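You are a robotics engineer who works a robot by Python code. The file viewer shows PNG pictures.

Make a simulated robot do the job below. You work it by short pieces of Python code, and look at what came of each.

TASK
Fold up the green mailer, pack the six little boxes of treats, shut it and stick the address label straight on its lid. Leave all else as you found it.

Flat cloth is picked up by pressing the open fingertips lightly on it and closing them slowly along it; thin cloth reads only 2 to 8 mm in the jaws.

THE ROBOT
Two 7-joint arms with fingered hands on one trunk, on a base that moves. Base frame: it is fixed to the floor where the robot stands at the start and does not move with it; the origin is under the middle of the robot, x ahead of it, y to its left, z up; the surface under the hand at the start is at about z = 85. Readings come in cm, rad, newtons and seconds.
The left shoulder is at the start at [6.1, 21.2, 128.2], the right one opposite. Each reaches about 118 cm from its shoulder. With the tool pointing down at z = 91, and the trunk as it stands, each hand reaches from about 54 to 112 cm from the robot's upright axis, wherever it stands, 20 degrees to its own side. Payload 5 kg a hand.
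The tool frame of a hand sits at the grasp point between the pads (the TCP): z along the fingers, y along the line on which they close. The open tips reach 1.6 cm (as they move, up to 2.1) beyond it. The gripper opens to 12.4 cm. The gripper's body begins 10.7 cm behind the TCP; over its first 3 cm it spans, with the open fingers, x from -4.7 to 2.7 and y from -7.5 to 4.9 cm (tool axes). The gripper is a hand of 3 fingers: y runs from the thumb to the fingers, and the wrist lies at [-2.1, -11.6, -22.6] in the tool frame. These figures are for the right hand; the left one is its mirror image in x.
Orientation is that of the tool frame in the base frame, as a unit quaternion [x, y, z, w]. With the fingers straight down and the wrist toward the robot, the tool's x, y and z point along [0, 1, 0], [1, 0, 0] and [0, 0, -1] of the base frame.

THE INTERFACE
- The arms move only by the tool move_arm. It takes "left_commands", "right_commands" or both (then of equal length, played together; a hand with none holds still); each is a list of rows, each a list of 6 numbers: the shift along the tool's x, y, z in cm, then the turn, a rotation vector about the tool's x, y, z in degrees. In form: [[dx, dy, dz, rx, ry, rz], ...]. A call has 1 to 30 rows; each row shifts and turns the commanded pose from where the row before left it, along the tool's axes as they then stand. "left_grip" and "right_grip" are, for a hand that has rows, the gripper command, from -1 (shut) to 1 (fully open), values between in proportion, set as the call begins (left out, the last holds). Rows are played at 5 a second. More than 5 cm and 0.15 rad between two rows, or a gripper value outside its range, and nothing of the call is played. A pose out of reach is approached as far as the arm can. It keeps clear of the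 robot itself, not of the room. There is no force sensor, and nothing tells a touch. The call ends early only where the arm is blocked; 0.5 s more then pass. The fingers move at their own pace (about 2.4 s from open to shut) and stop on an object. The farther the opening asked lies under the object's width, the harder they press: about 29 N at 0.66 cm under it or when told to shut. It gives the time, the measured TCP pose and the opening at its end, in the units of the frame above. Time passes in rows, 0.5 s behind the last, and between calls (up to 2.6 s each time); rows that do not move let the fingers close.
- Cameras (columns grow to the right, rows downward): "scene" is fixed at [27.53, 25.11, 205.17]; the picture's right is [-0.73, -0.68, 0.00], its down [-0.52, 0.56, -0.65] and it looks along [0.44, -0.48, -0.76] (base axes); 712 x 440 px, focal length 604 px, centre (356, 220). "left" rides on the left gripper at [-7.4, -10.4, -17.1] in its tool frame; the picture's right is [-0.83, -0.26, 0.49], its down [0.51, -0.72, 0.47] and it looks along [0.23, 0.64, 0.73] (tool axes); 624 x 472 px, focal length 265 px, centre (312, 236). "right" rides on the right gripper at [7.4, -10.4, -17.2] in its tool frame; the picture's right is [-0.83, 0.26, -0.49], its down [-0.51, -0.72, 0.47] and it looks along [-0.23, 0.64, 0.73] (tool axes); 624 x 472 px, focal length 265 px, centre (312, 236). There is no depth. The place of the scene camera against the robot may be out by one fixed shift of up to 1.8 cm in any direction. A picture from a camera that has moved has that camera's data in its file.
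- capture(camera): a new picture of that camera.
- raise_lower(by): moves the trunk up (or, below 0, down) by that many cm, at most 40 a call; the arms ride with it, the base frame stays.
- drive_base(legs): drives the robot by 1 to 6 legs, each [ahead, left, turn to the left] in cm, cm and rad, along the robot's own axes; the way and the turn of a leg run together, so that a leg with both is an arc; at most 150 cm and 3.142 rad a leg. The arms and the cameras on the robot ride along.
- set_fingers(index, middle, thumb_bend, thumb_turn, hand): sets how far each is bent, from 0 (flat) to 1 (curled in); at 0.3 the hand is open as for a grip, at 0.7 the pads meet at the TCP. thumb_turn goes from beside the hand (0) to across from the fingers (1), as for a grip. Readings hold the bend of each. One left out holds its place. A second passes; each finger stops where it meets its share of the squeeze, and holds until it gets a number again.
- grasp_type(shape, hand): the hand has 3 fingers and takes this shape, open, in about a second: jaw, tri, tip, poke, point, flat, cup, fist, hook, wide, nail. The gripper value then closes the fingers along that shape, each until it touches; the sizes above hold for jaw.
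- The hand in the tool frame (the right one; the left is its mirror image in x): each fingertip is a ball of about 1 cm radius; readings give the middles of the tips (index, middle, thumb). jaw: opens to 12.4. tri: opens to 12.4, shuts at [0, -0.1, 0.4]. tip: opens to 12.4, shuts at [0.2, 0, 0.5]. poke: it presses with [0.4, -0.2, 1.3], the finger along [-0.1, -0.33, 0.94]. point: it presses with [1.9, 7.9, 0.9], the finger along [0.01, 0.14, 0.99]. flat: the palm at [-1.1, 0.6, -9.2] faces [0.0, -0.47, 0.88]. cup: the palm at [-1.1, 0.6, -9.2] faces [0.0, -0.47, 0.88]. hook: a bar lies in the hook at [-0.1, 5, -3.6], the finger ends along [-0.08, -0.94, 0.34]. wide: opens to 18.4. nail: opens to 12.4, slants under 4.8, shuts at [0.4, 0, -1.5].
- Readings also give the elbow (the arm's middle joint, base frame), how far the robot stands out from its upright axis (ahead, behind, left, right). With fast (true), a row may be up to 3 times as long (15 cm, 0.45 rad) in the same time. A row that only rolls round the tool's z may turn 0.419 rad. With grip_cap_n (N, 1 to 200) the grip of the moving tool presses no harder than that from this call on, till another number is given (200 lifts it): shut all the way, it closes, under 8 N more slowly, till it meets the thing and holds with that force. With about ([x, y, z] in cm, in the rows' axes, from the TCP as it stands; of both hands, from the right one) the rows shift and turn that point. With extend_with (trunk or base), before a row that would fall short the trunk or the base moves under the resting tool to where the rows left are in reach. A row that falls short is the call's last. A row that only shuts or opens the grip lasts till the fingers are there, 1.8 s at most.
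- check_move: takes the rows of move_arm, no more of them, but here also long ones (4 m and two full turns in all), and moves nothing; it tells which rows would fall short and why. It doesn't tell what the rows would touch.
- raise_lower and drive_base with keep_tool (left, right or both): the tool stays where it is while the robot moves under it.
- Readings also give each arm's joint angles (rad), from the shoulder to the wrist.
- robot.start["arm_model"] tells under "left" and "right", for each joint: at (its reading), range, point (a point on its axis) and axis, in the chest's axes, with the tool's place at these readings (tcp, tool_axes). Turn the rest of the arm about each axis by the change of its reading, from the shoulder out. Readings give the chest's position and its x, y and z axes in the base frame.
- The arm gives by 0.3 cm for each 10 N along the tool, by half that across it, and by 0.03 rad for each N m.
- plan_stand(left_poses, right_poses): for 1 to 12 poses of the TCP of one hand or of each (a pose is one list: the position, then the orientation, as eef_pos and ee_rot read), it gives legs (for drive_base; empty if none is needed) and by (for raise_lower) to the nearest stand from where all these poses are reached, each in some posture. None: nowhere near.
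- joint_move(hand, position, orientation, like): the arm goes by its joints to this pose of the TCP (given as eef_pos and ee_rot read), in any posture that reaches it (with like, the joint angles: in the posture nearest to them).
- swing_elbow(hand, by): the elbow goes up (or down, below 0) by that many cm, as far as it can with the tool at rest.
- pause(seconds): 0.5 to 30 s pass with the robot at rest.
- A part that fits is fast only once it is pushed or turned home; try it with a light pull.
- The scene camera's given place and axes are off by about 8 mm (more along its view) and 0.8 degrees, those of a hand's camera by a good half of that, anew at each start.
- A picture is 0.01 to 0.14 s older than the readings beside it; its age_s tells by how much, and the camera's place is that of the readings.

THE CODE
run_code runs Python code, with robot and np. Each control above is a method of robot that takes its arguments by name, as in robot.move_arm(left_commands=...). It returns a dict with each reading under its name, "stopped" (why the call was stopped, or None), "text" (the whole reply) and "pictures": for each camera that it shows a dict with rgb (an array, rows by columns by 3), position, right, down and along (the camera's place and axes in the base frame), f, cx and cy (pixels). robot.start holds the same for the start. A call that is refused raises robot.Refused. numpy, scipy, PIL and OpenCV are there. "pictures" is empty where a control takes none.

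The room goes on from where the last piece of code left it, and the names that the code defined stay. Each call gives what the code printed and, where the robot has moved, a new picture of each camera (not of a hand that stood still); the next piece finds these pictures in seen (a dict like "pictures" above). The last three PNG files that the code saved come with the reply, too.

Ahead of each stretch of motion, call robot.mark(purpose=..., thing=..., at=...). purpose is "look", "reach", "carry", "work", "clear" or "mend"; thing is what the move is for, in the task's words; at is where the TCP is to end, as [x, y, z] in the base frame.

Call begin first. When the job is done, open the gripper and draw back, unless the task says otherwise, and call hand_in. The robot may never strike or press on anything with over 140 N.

Request:
begin()

```text
The code runs in /workdir/runs/start0.
clock: 0.0
left_eef_pos: [67.53, 9.26, 105.97]
left_ee_rot: [0.708, 0.707, 0.0, 0.0]
left_finger_gap: 12.36
left_shape: jaw
left_bend: [0.3, 0.3, 0.3, 0.97]
left_fingertips: [[-0.87, 7.14, 0.4], [1.58, 7.1, 0.49], [-0.04, -7.24, 0.21]]
left_joint angles: [1.321, 0.586, -0.775, 2.133, 0.63, -1.848, 0.96]
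left_elbow: [40.31, 45.55, 105.02]
right_eef_pos: [53.21, -52.61, 109.59]
right_ee_rot: [0.707, 0.707, 0.0, -0.001]
right_finger_gap: 12.34
right_shape: jaw
right_bend: [0.3, 0.3, 0.3, 0.97]
right_fingertips: [[0.93, 7.1, 0.37], [-1.57, 7.23, 0.47], [0.07, -7.16, 0.25]]
right_joint angles: [0.272, 2.56, -0.592, 2.178, 1.141, 0.075, 1.199]
right_elbow: [14.08, -49.06, 166.47]
trunk travel left (down, up): [-47.3, 9.1]
robot x, y, heading: [0.08, -0.27, 0.0]
stands out: [77.1, 26.0, 54.8, 63.6]
chest position: [4.24, -0.01, 129.08]
chest axes: [[0.9191, 0.0, -0.3939], [0.0, 1.0, 0.0], [0.3939, 0.0, 0.9191]]
at 0 s; pictures: scene, right, left
```

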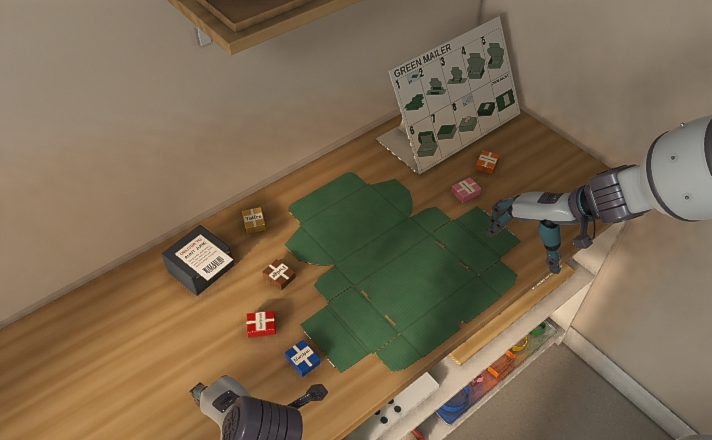

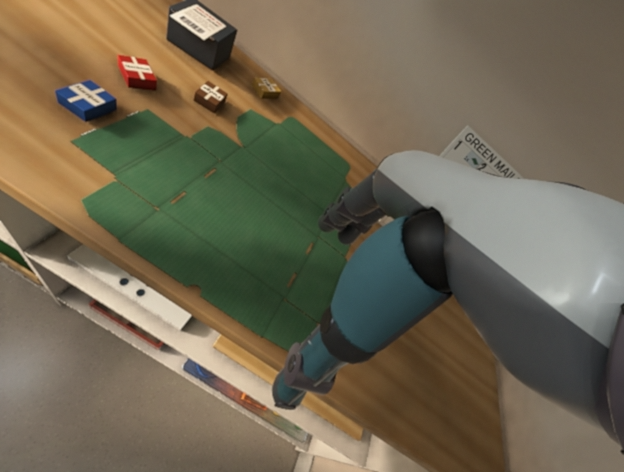

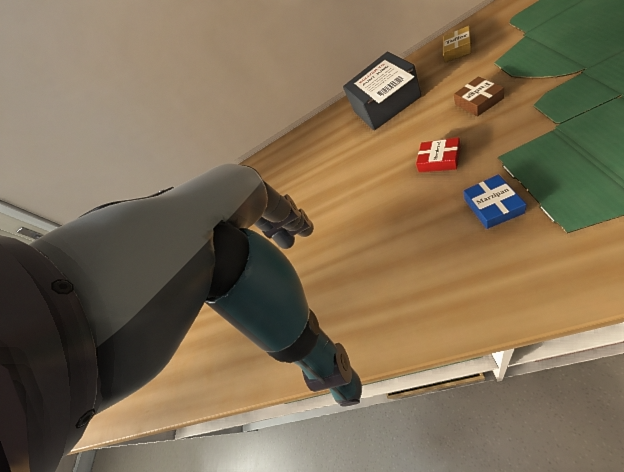

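```python
import numpy as np, cv2
from PIL import Image
print(robot.start.keys())
P=robot.start['pictures']
for k,v in P.items():
    print(k,{kk:(vv if kk!='rgb' else vv.shape) for kk,vv in v.items()})
print(robot.start['arm_model'])
def crop(img,box,s,name):
    im=Image.fromarray(img).crop(box); im=im.resize((im.width*s,im.height*s),Image.LANCZOS); im.save(name)
crop(P['scene']['rgb'],(370,5,530,185),7,'card.png')
crop(P['scene']['rgb'],(270,150,540,390),5,'blank.png')
```

```text
dict_keys(['stopped', 'text', 'clock', 'left_eef_pos', 'left_ee_rot', 'left_finger_gap', 'left_shape', 'left_bend', 'left_fingertips', 'left_joint angles', 'left_elbow', 'right_eef_pos', 'right_ee_rot', 'right_finger_gap', 'right_shape', 'right_bend', 'right_fingertips', 'right_joint angles', 'right_elbow', 'trunk travel left (down, up)', 'robot x, y, heading', 'stands out', 'chest position', 'chest axes', 'pictures', 'arm_model'])
scene {'position': array([ 27.53,  25.11, 205.17]), 'right': array([-0.7329, -0.6804,  0.    ]), 'down': array([-0.5161,  0.5559, -0.6517]), 'along': array([ 0.4434, -0.4776, -0.7585]), 'f': 604.4, 'cx': 356.0, 'cy': 220.0, 'age_s': 0.099, 'rgb': (440, 712, 3)}
right {'position': array([ 42.96, -45.46, 126.64]), 'right': array([ 0.2619, -0.8301,  0.4924]), 'down': array([-0.7204, -0.5076, -0.4725]), 'along': array([ 0.6421, -0.231 , -0.731 ]), 'f': 265.4, 'cx': 312.0, 'cy': 236.0, 'age_s': 0.035, 'rgb': (472, 624, 3)}
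left {'position': array([ 57.29,   1.82, 123.07]), 'right': array([-0.2617, -0.8301, -0.4924]), 'down': array([-0.7223,  0.5068, -0.4705]), 'along': array([ 0.6402,  0.2325, -0.7322]), 'f': 265.4, 'cx': 312.0, 'cy': 236.0, 'age_s': 0.035, 'rgb': (472, 624, 3)}
{'left': {'at': [1.32069, 0.58573, -0.77493, 2.13244, 0.63094, -1.84778, 0.95993], 'range': [[-1.15192, 2.96706], [-0.40143, 2.56563], [-2.56563, 2.56563], [0.03491, 2.51327], [-2.86234, 2.86234], [-2.00713, 2.00713], [-3.00197, 3.00197]], 'point': [[2.0, 12.79, 0.0], [2.0, 21.17, 0.0], [13.59, 29.11, -2.96], [42.6, 45.53, -7.72], [46.63, 34.96, 1.48], [47.74, 11.3, 19.93], [52.52, 11.3, 17.2]], 'axis': [[0.0, -1.0, 0.0], [0.2475, 0.0, 0.9689], [-0.8074, -0.5529, 0.2062], [0.2095, -0.5953, -0.7757], [-0.037, 0.7879, -0.6147], [-0.4071, -0.5736, -0.7108], [-0.8677, -0.0001, 0.4971]], 'slides': [False, False, False, False, False, False, False], 'tcp': [67.27, 9.17, 3.77], 'tool_axes': [[-0.0001, 1.0, 0.0], [0.9192, 0.0001, 0.3938], [0.3938, 0.0, -0.9192]]}, 'right': {'at': [0.2721, 2.56005, -0.59254, 2.178, 1.14075, 0.0754, 1.19904], 'range': [[-1.15192, 2.96706], [-0.40143, 2.56563], [-2.56563, 2.56563], [0.03491, 2.51327], [-2.86234, 2.86234], [-2.00713, 2.00713], [-3.00197, 3.00197]], 'point': [[2.0, -12.8, 0.0], [2.0, -21.17, 0.0], [-1.23, -29.06, 11.55], [-5.58, -49.13, 38.24], [7.6, -52.69, 33.14], [33.19, -54.79, 17.56], [37.96, -54.79, 14.83]], 'axis': [[0.0, -1.0, 0.0], [-0.9632, 0.0, -0.2688], [-0.2246, -0.5494, 0.8048], [0.4154, 0.6932, 0.5891], [0.8521, -0.0698, -0.5187], [0.4626, -0.3631, 0.8088], [0.8681, 0.0005, -0.4963]], 'slides': [False, False, False, False, False, False, False], 'tcp': [52.73, -52.64, 1.41], 'tool_axes': [[-0.0004, 1.0, 0.0001], [0.9188, 0.0003, 0.3946], [0.3946, 0.0003, -0.9188]]}}
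at 0 s; pictures: card.png, blank.png
```

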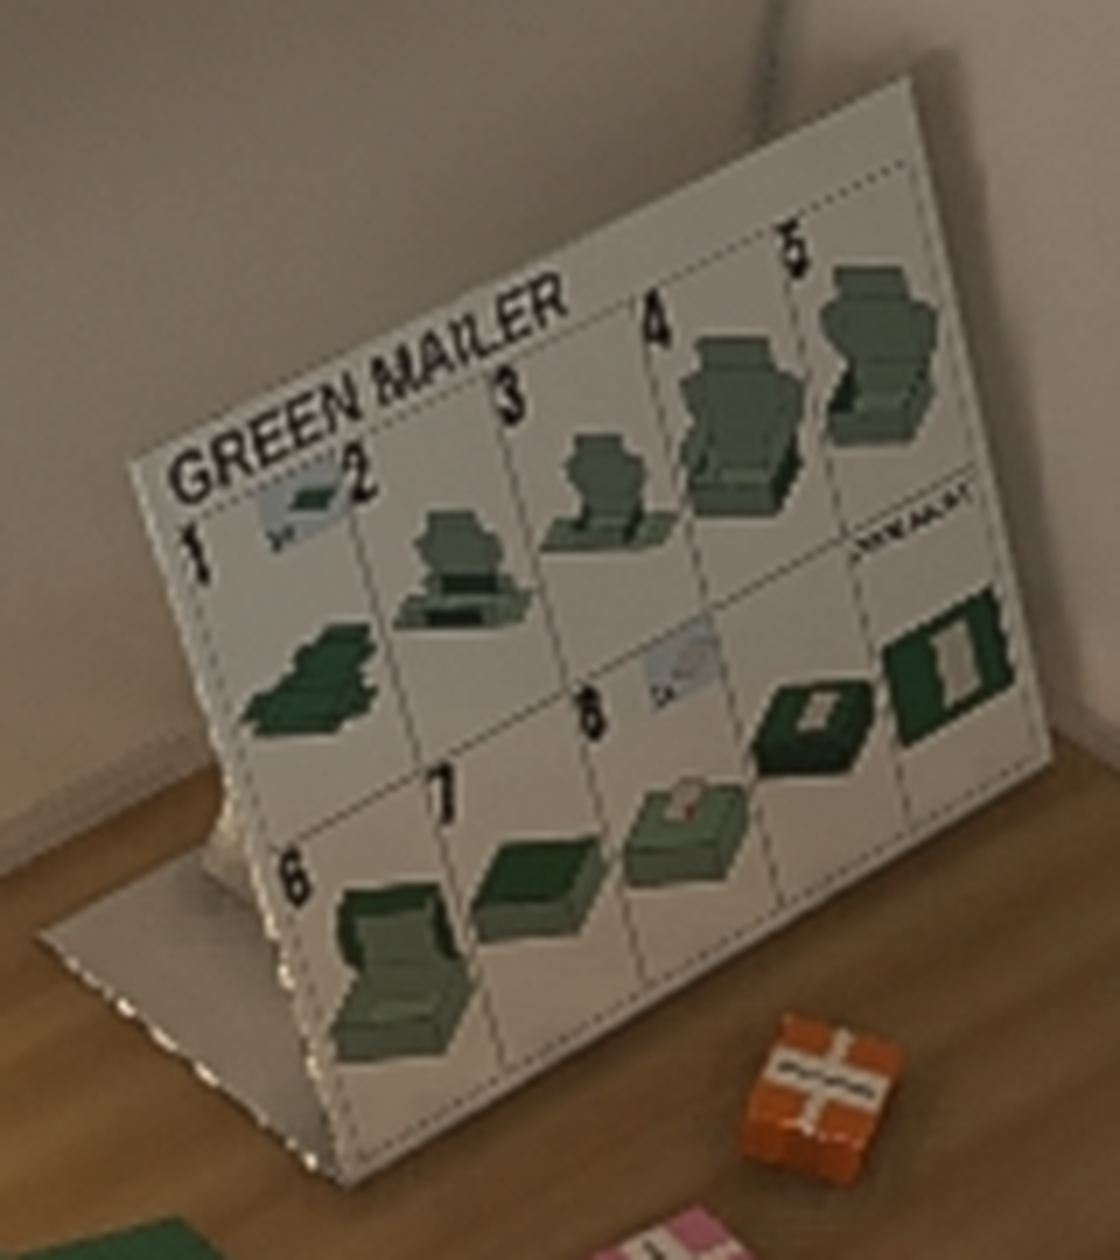

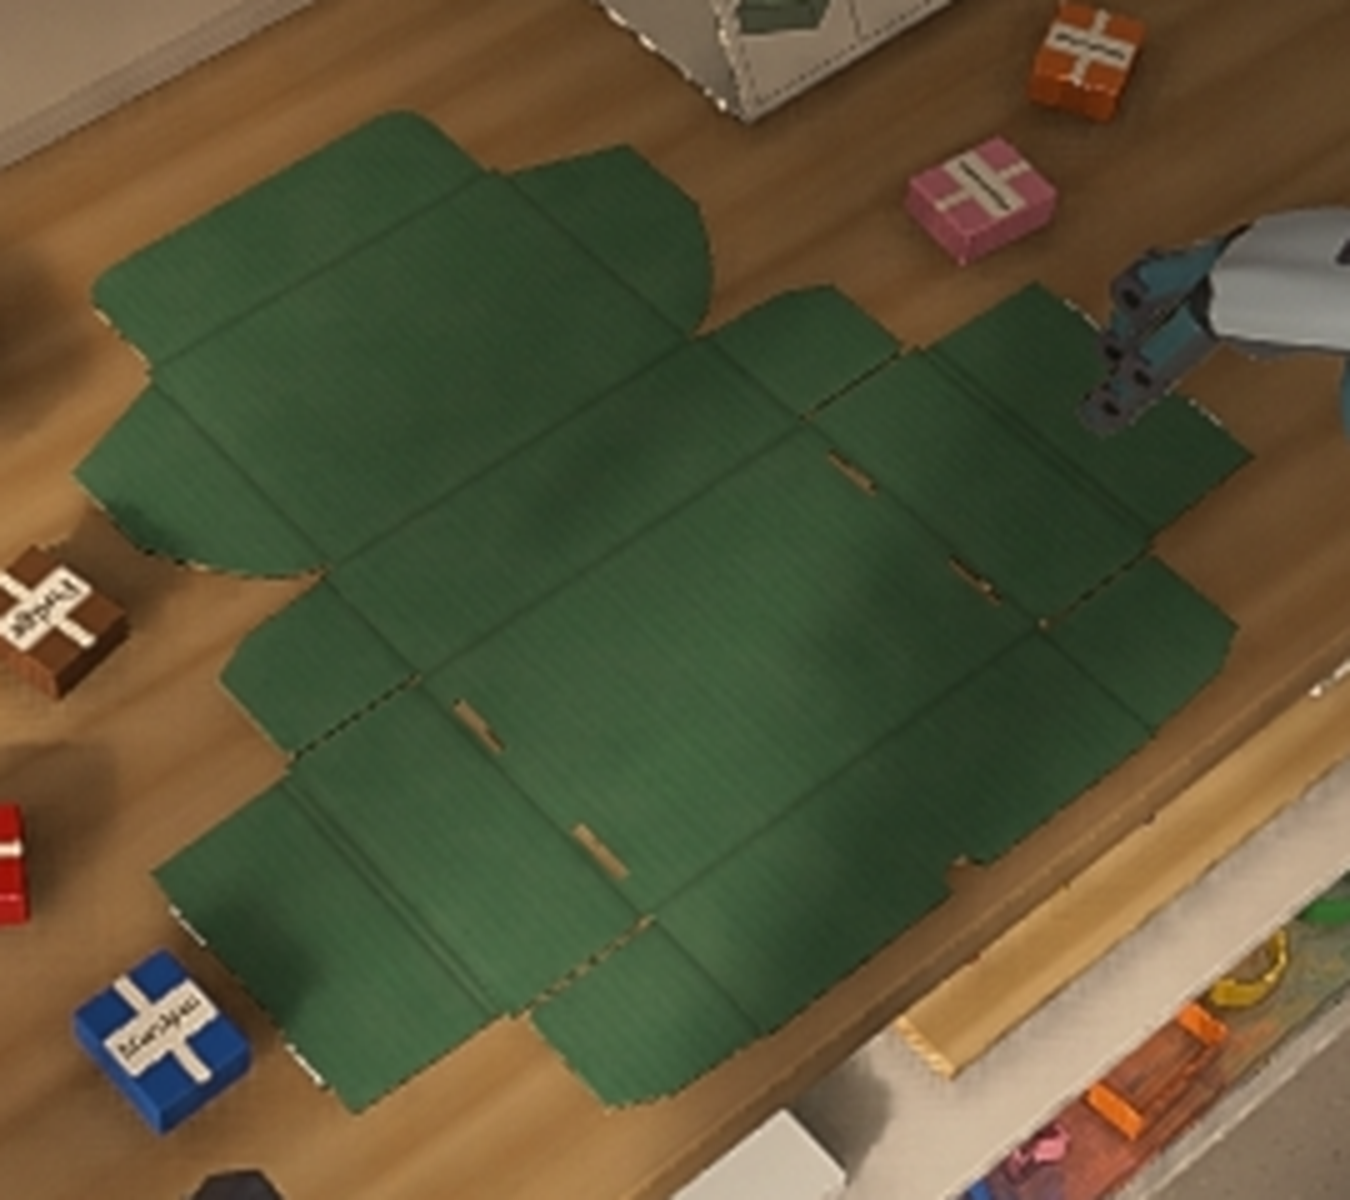

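```python
from PIL import ImageDraw
from scipy.spatial.transform import Rotation as Rot
np.set_printoptions(precision=2,suppress=True)
def proj(c,p):
    p=np.asarray(p,float); d=p-c['position']
    z=d@c['along']
    return np.stack([c['cx']+c['f']*(d@c['right'])/z, c['cy']+c['f']*(d@c['down'])/z],-1)
def ray(c,u,v):
    d=c['along']+c['right']*(u-c['cx'])/c['f']+c['down']*(v-c['cy'])/c['f']
    return d/np.linalg.norm(d)
def onz(c,u,v,z):
    d=ray(c,u,v); return c['position']+d*(z-c['position'][2])/d[2]
def tri(obs):
    A=np.zeros((3,3));b=np.zeros(3)
    for c,u,v in obs:
        d=ray(c,u,v);M=np.eye(3)-np.outer(d,d);A+=M;b+=M@c['position']
    p=np.linalg.solve(A,b)
    return p,[np.round(proj(c,p)-[u,v],1) for c,u,v in obs]
def rect(c,z,xr,yr,s,name=None,grid=5,gain=1.0):
    # picture: up = +x, left = +y
    W=int((yr[1]-yr[0])*s);H=int((xr[1]-xr[0])*s)
    ys=yr[1]-(np.arange(W)+.5)/s; xs=xr[1]-(np.arange(H)+.5)/s
    X,Y=np.meshgrid(xs,ys,indexing='ij')
    uv=proj(c,np.stack([X,Y,np.full_like(X,z)],-1)).astype(np.float32)
    im=cv2.remap(c['rgb'],uv[...,0]-.5,uv[...,1]-.5,cv2.INTER_CUBIC)
    im=np.clip(im.astype(float)*gain,0,255).astype(np.uint8)
    im=Image.fromarray(im)
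    if grid:
        d=ImageDraw.Draw(im,'RGBA')
        for x in np.arange(np.ceil(xr[0]/grid)*grid,xr[1],grid):
            v=(xr[1]-x)*s; d.line([(0,v),(W,v)],fill=(255,255,255,60)); d.text((2,v),'%g'%x,fill=(255,255,0,255))
        for y in np.arange(np.ceil(yr[0]/grid)*grid,yr[1],grid):
            u=(yr[1]-y)*s; d.line([(u,0),(u,H)],fill=(255,255,255,60)); d.text((u,2),'%g'%y,fill=(255,255,0,255))
    if name: im.save(name)
    return im
for k in P: rect(P[k],85,(50,120),(-100,10),13,k+'_r.png',gain=1.4)
```

```text
at 0 s; pictures: scene_r.png, right_r.png, left_r.png
```

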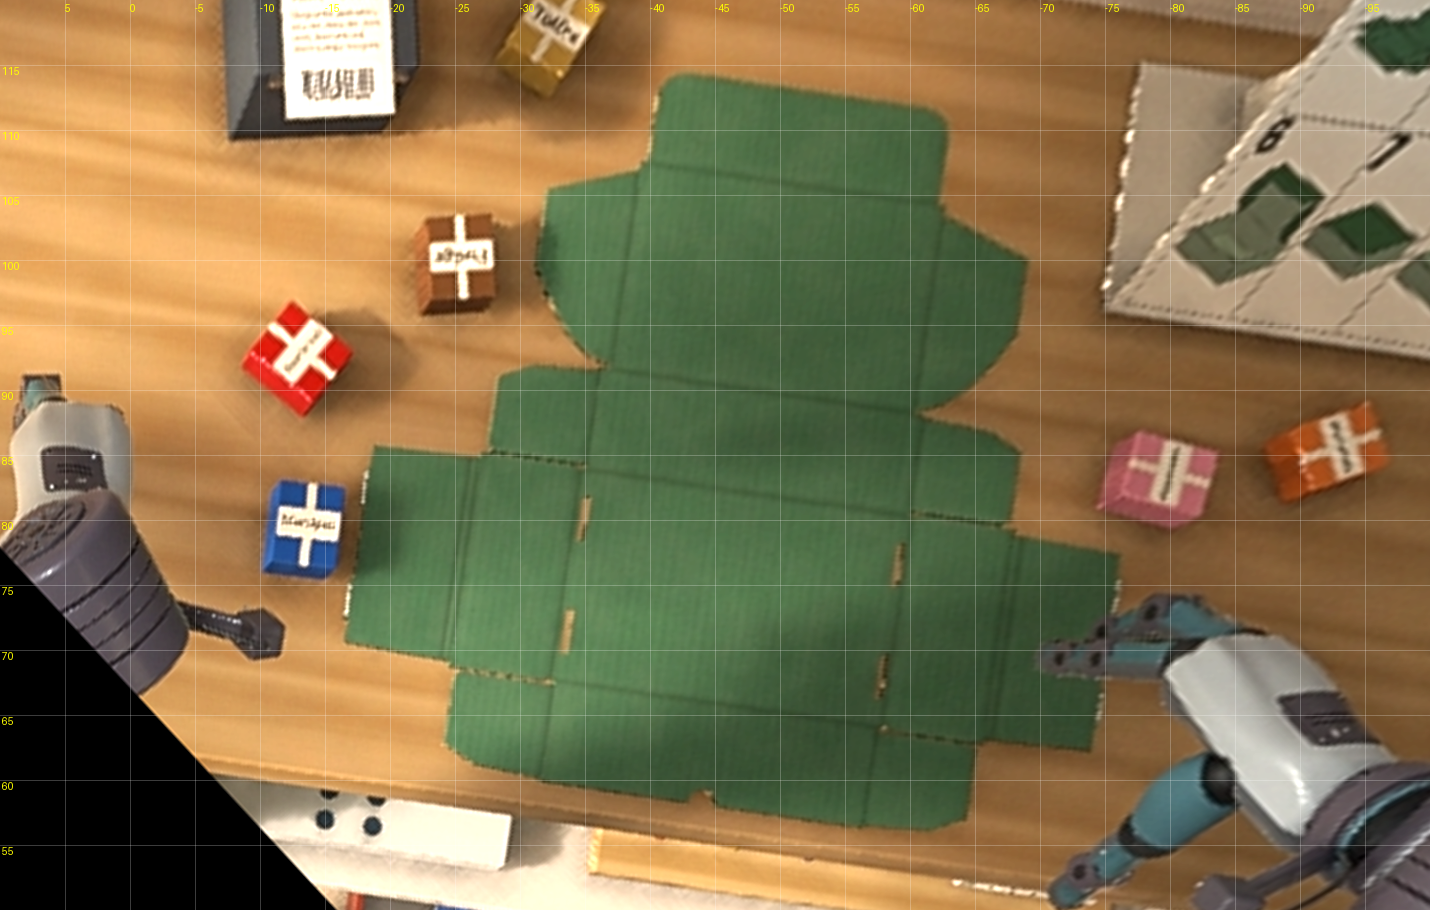

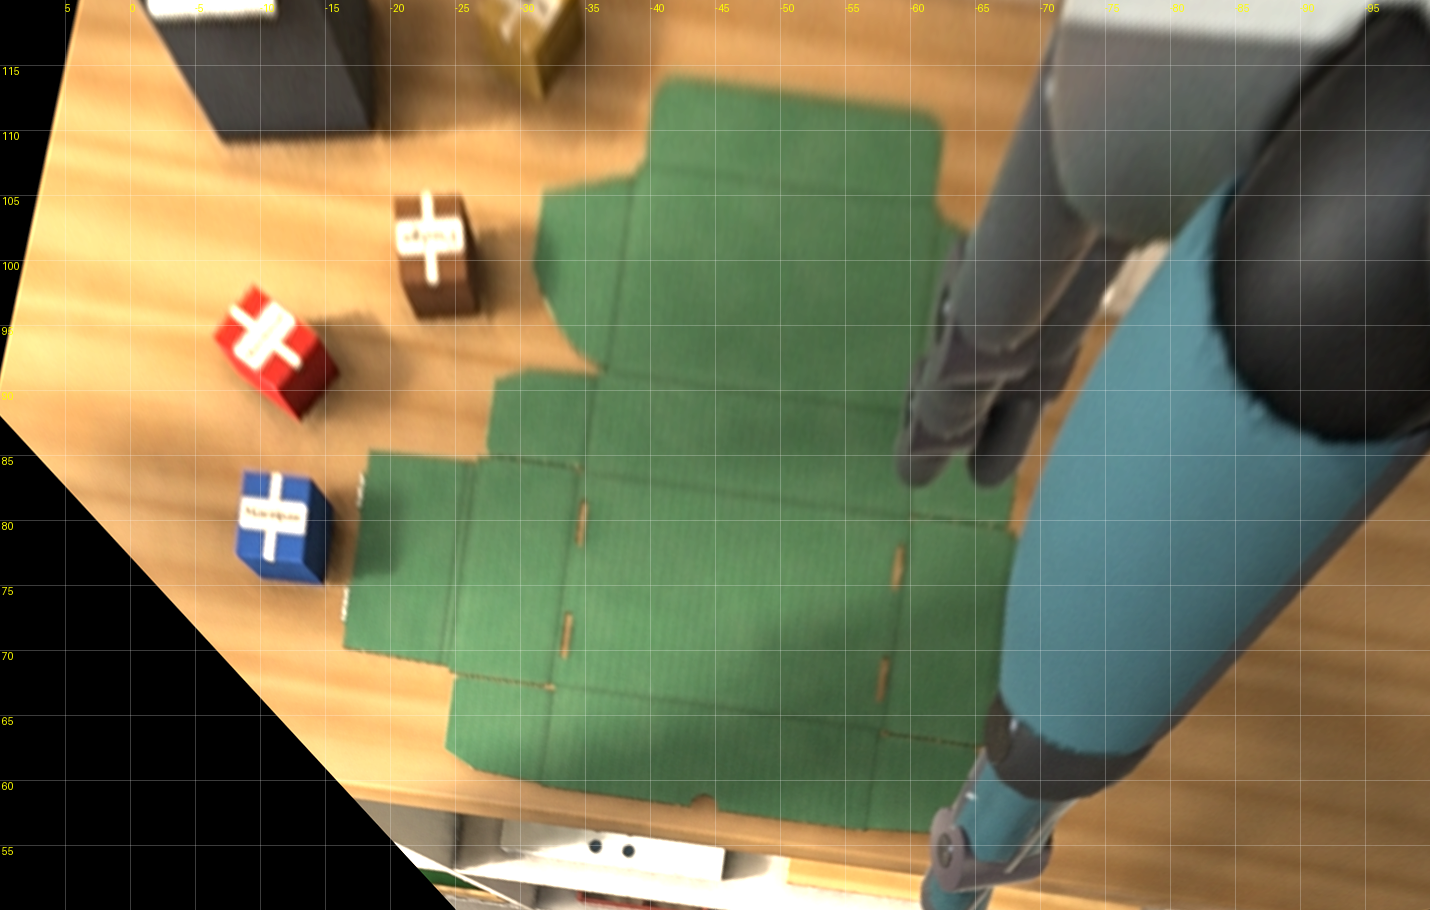

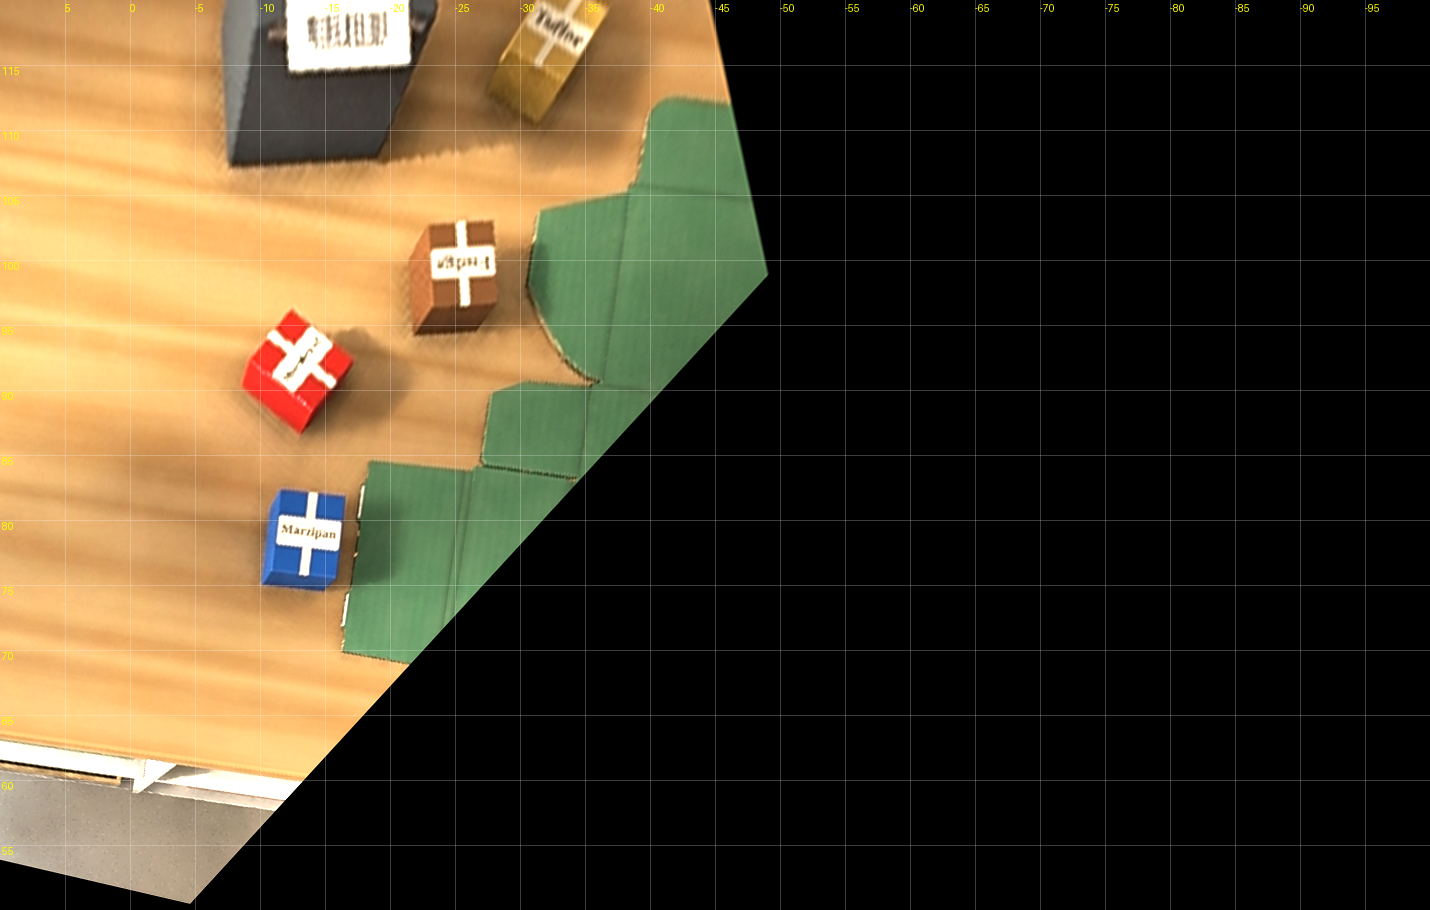

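```python
S=P['scene']['rgb']
src=np.float32([[370+130/7,5+462/7],[370+908/7,5+76/7],[370+1052/7,5+762/7],[370+348/7,5+1188/7]])-0.5
dst=np.float32([[0,0],[1500,0],[1500,1000],[0,1000]])
H=cv2.getPerspectiveTransform(src,dst)
w=cv2.warpPerspective(S,H,(1500,1000),flags=cv2.INTER_LANCZOS4)
Image.fromarray(np.clip(w*1.8,0,255).astype(np.uint8)).save('card.png')
crop(P['left']['rgb'],(330,10,624,250),5,'l.png')
crop(S,(150,195,330,390),6,'s.png')
```

```text
at 0 s; pictures: card.png, l.png, s.png
```

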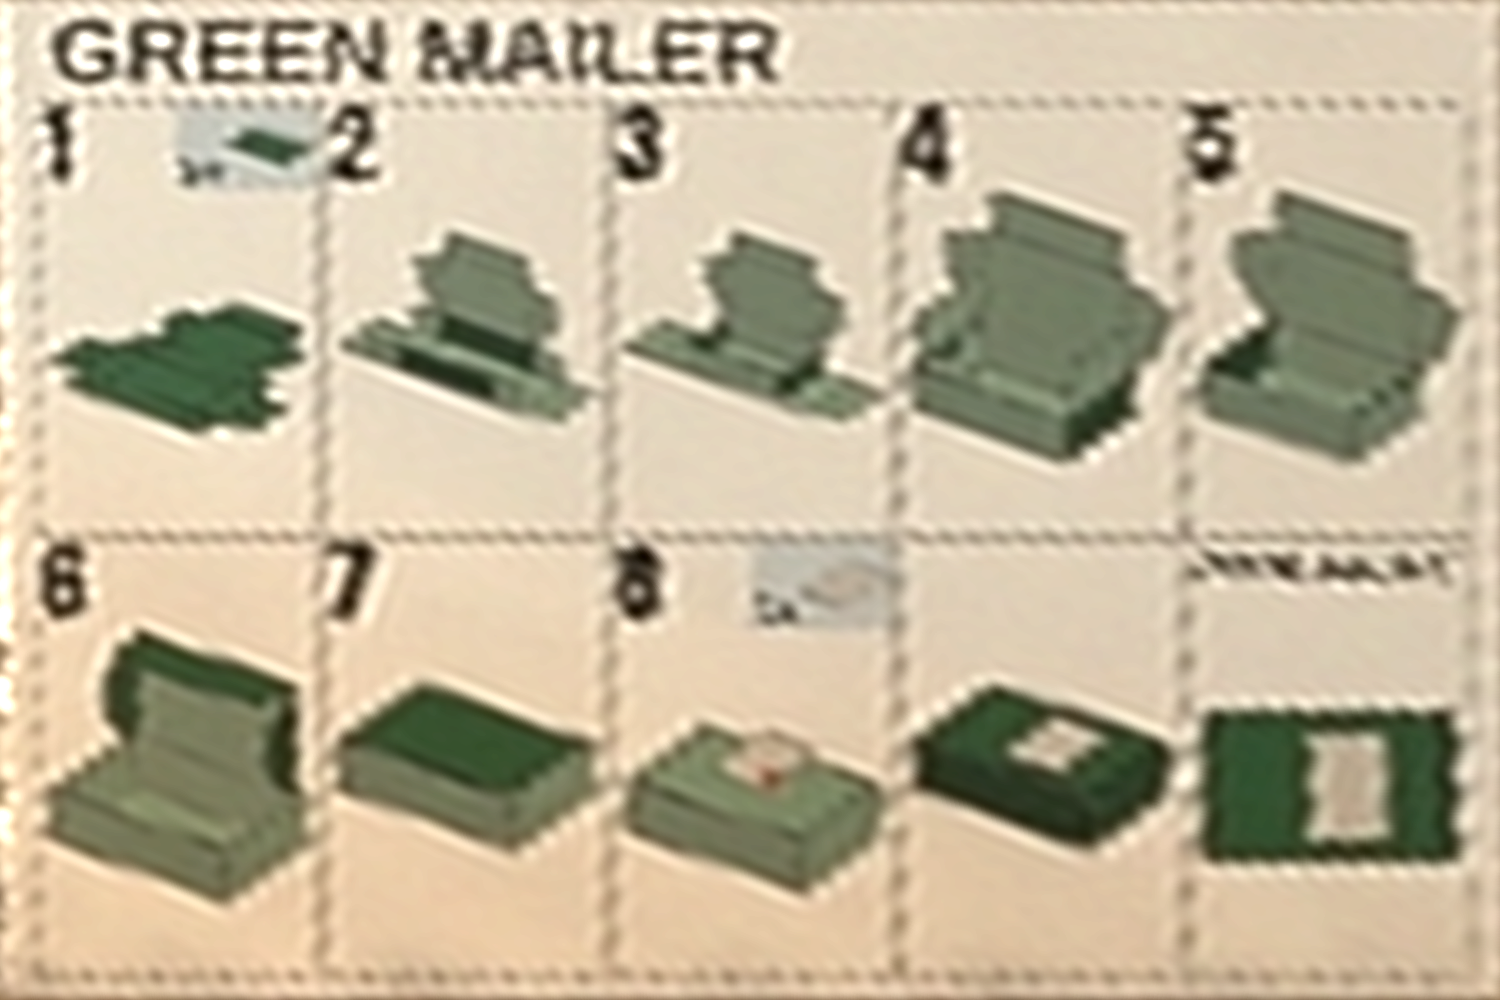

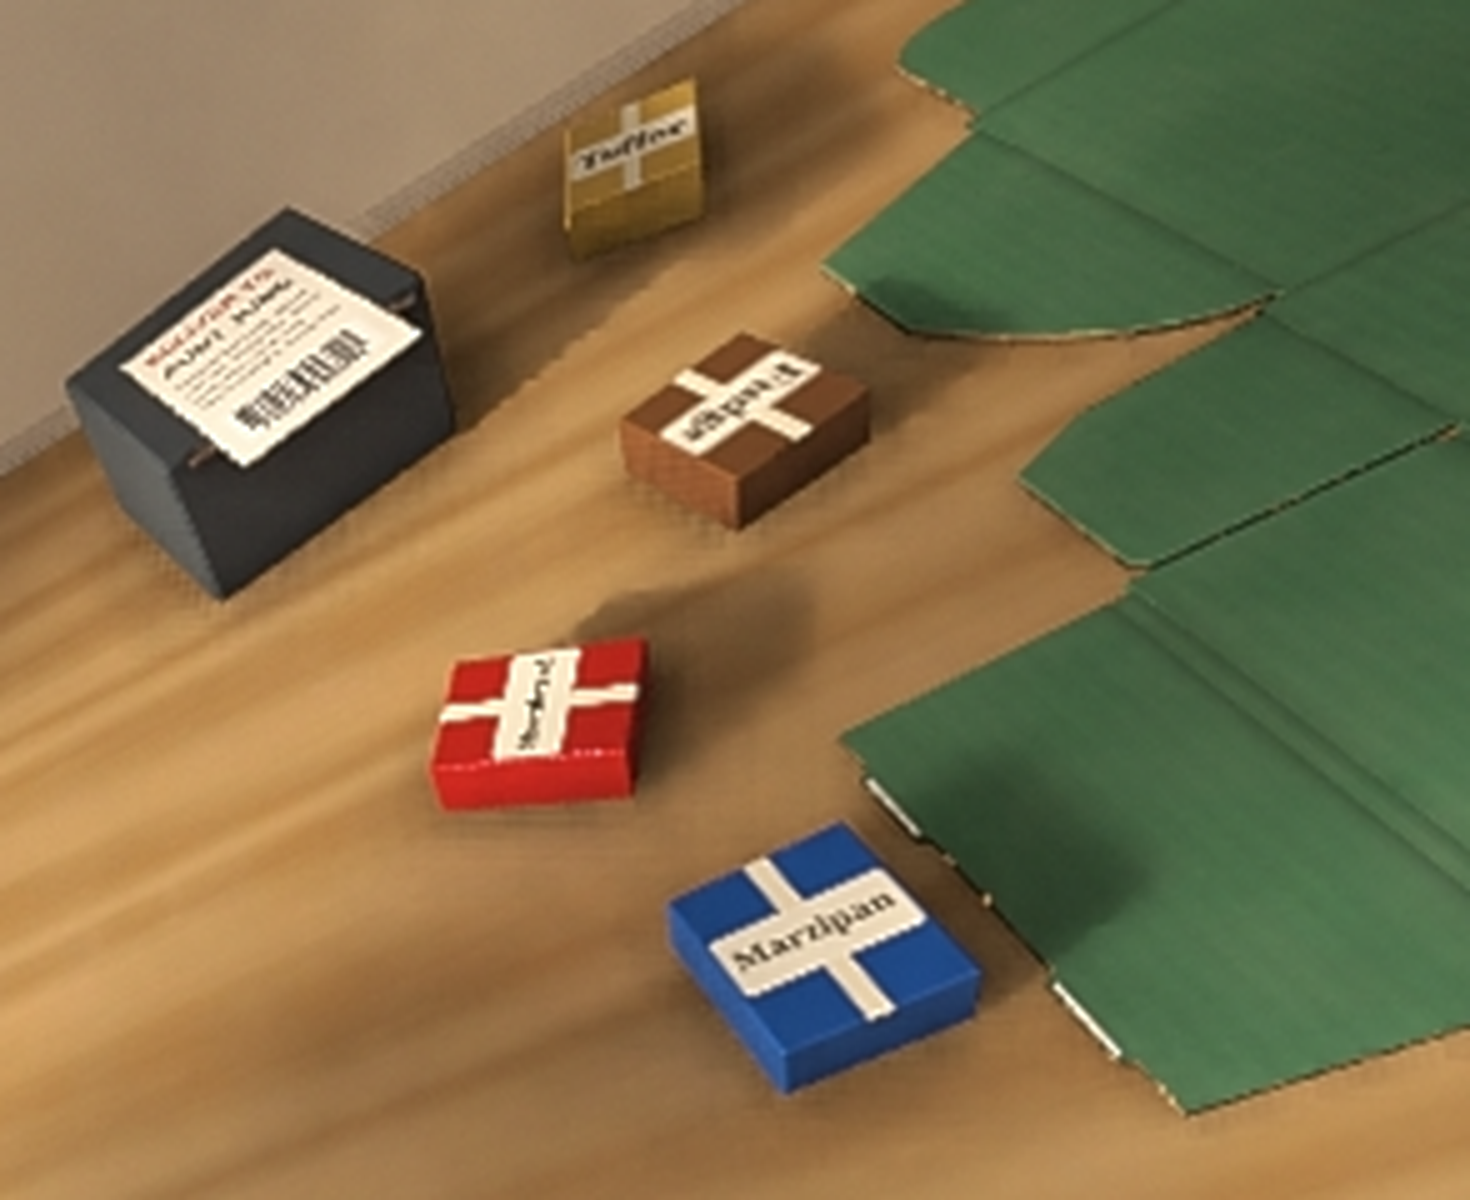

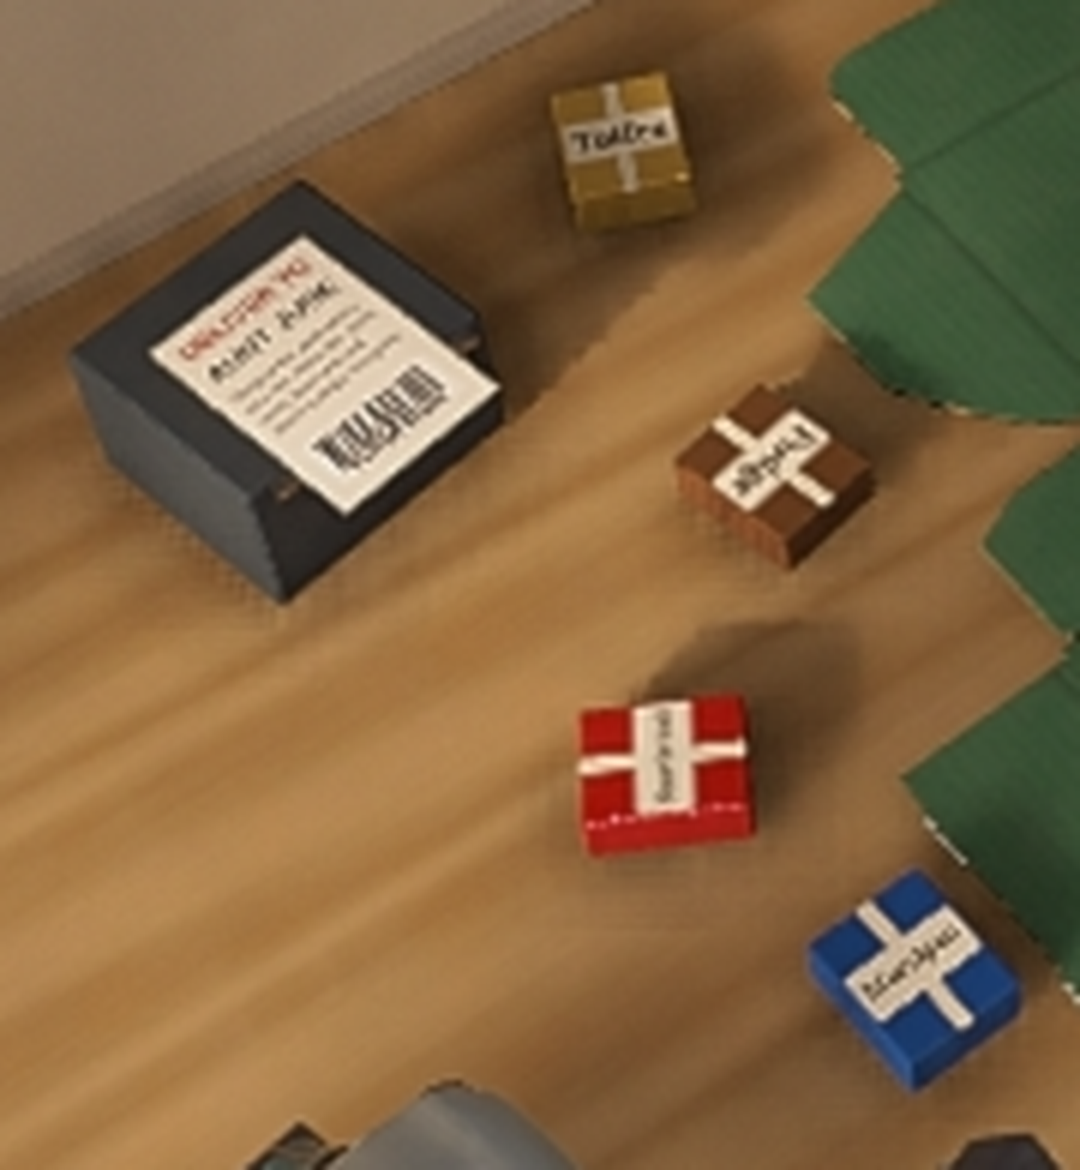

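```python
class Fr:
    def __init__(s,x,y,yaw,z=85.0):
        s.o=np.array([x,y,z]); s.yaw=yaw; s.R=Rot.from_euler('z',yaw,degrees=True).as_matrix()
    def w(s,p): return np.asarray(p,float)@s.R.T+s.o
    def l(s,p): return (np.asarray(p,float)-s.o)@s.R
def rectF(c,F,z,xr,yr,s,name=None,grid=5,gain=1.3):
    W=int((yr[1]-yr[0])*s);H=int((xr[1]-xr[0])*s)
    ys=yr[1]-(np.arange(W)+.5)/s; xs=xr[1]-(np.arange(H)+.5)/s
    X,Y=np.meshgrid(xs,ys,indexing='ij')
    uv=proj(c,F.w(np.stack([X,Y,np.full_like(X,z)],-1))).astype(np.float32)
    im=cv2.remap(c['rgb'],uv[...,0]-.5,uv[...,1]-.5,cv2.INTER_CUBIC)
    im=Image.fromarray(np.clip(im.astype(float)*gain,0,255).astype(np.uint8))
    if grid:
        d=ImageDraw.Draw(im,'RGBA')
        for x in np.arange(np.ceil(xr[0]/grid)*grid,xr[1],grid):
            v=(xr[1]-x)*s; d.line([(0,v),(W,v)],fill=(255,255,255,50)); d.text((2,v),'%g'%x,fill=(255,255,0,255))
        for y in np.arange(np.ceil(yr[0]/grid)*grid,yr[1],grid):
            u=(yr[1]-y)*s; d.line([(u,0),(u,H)],fill=(255,255,255,50)); d.text((u,2),'%g'%y,fill=(255,255,0,255))
    if name: im.save(name)
    return im
B0=Fr(74.05,-46.35,-8.2)
rectF(P['scene'],B0,0.2,(-22,48),(-35,35),20,'a.png',gain=1.7)
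rectF(P['right'],B0,0.2,(-22,48),(-35,35),20,'b.png',gain=1.4)
rect(P['scene'],85,(30,150),(-130,50),8,'c.png',grid=10,gain=1.4)
```

```text
at 0 s; pictures: a.png, b.png, c.png
```

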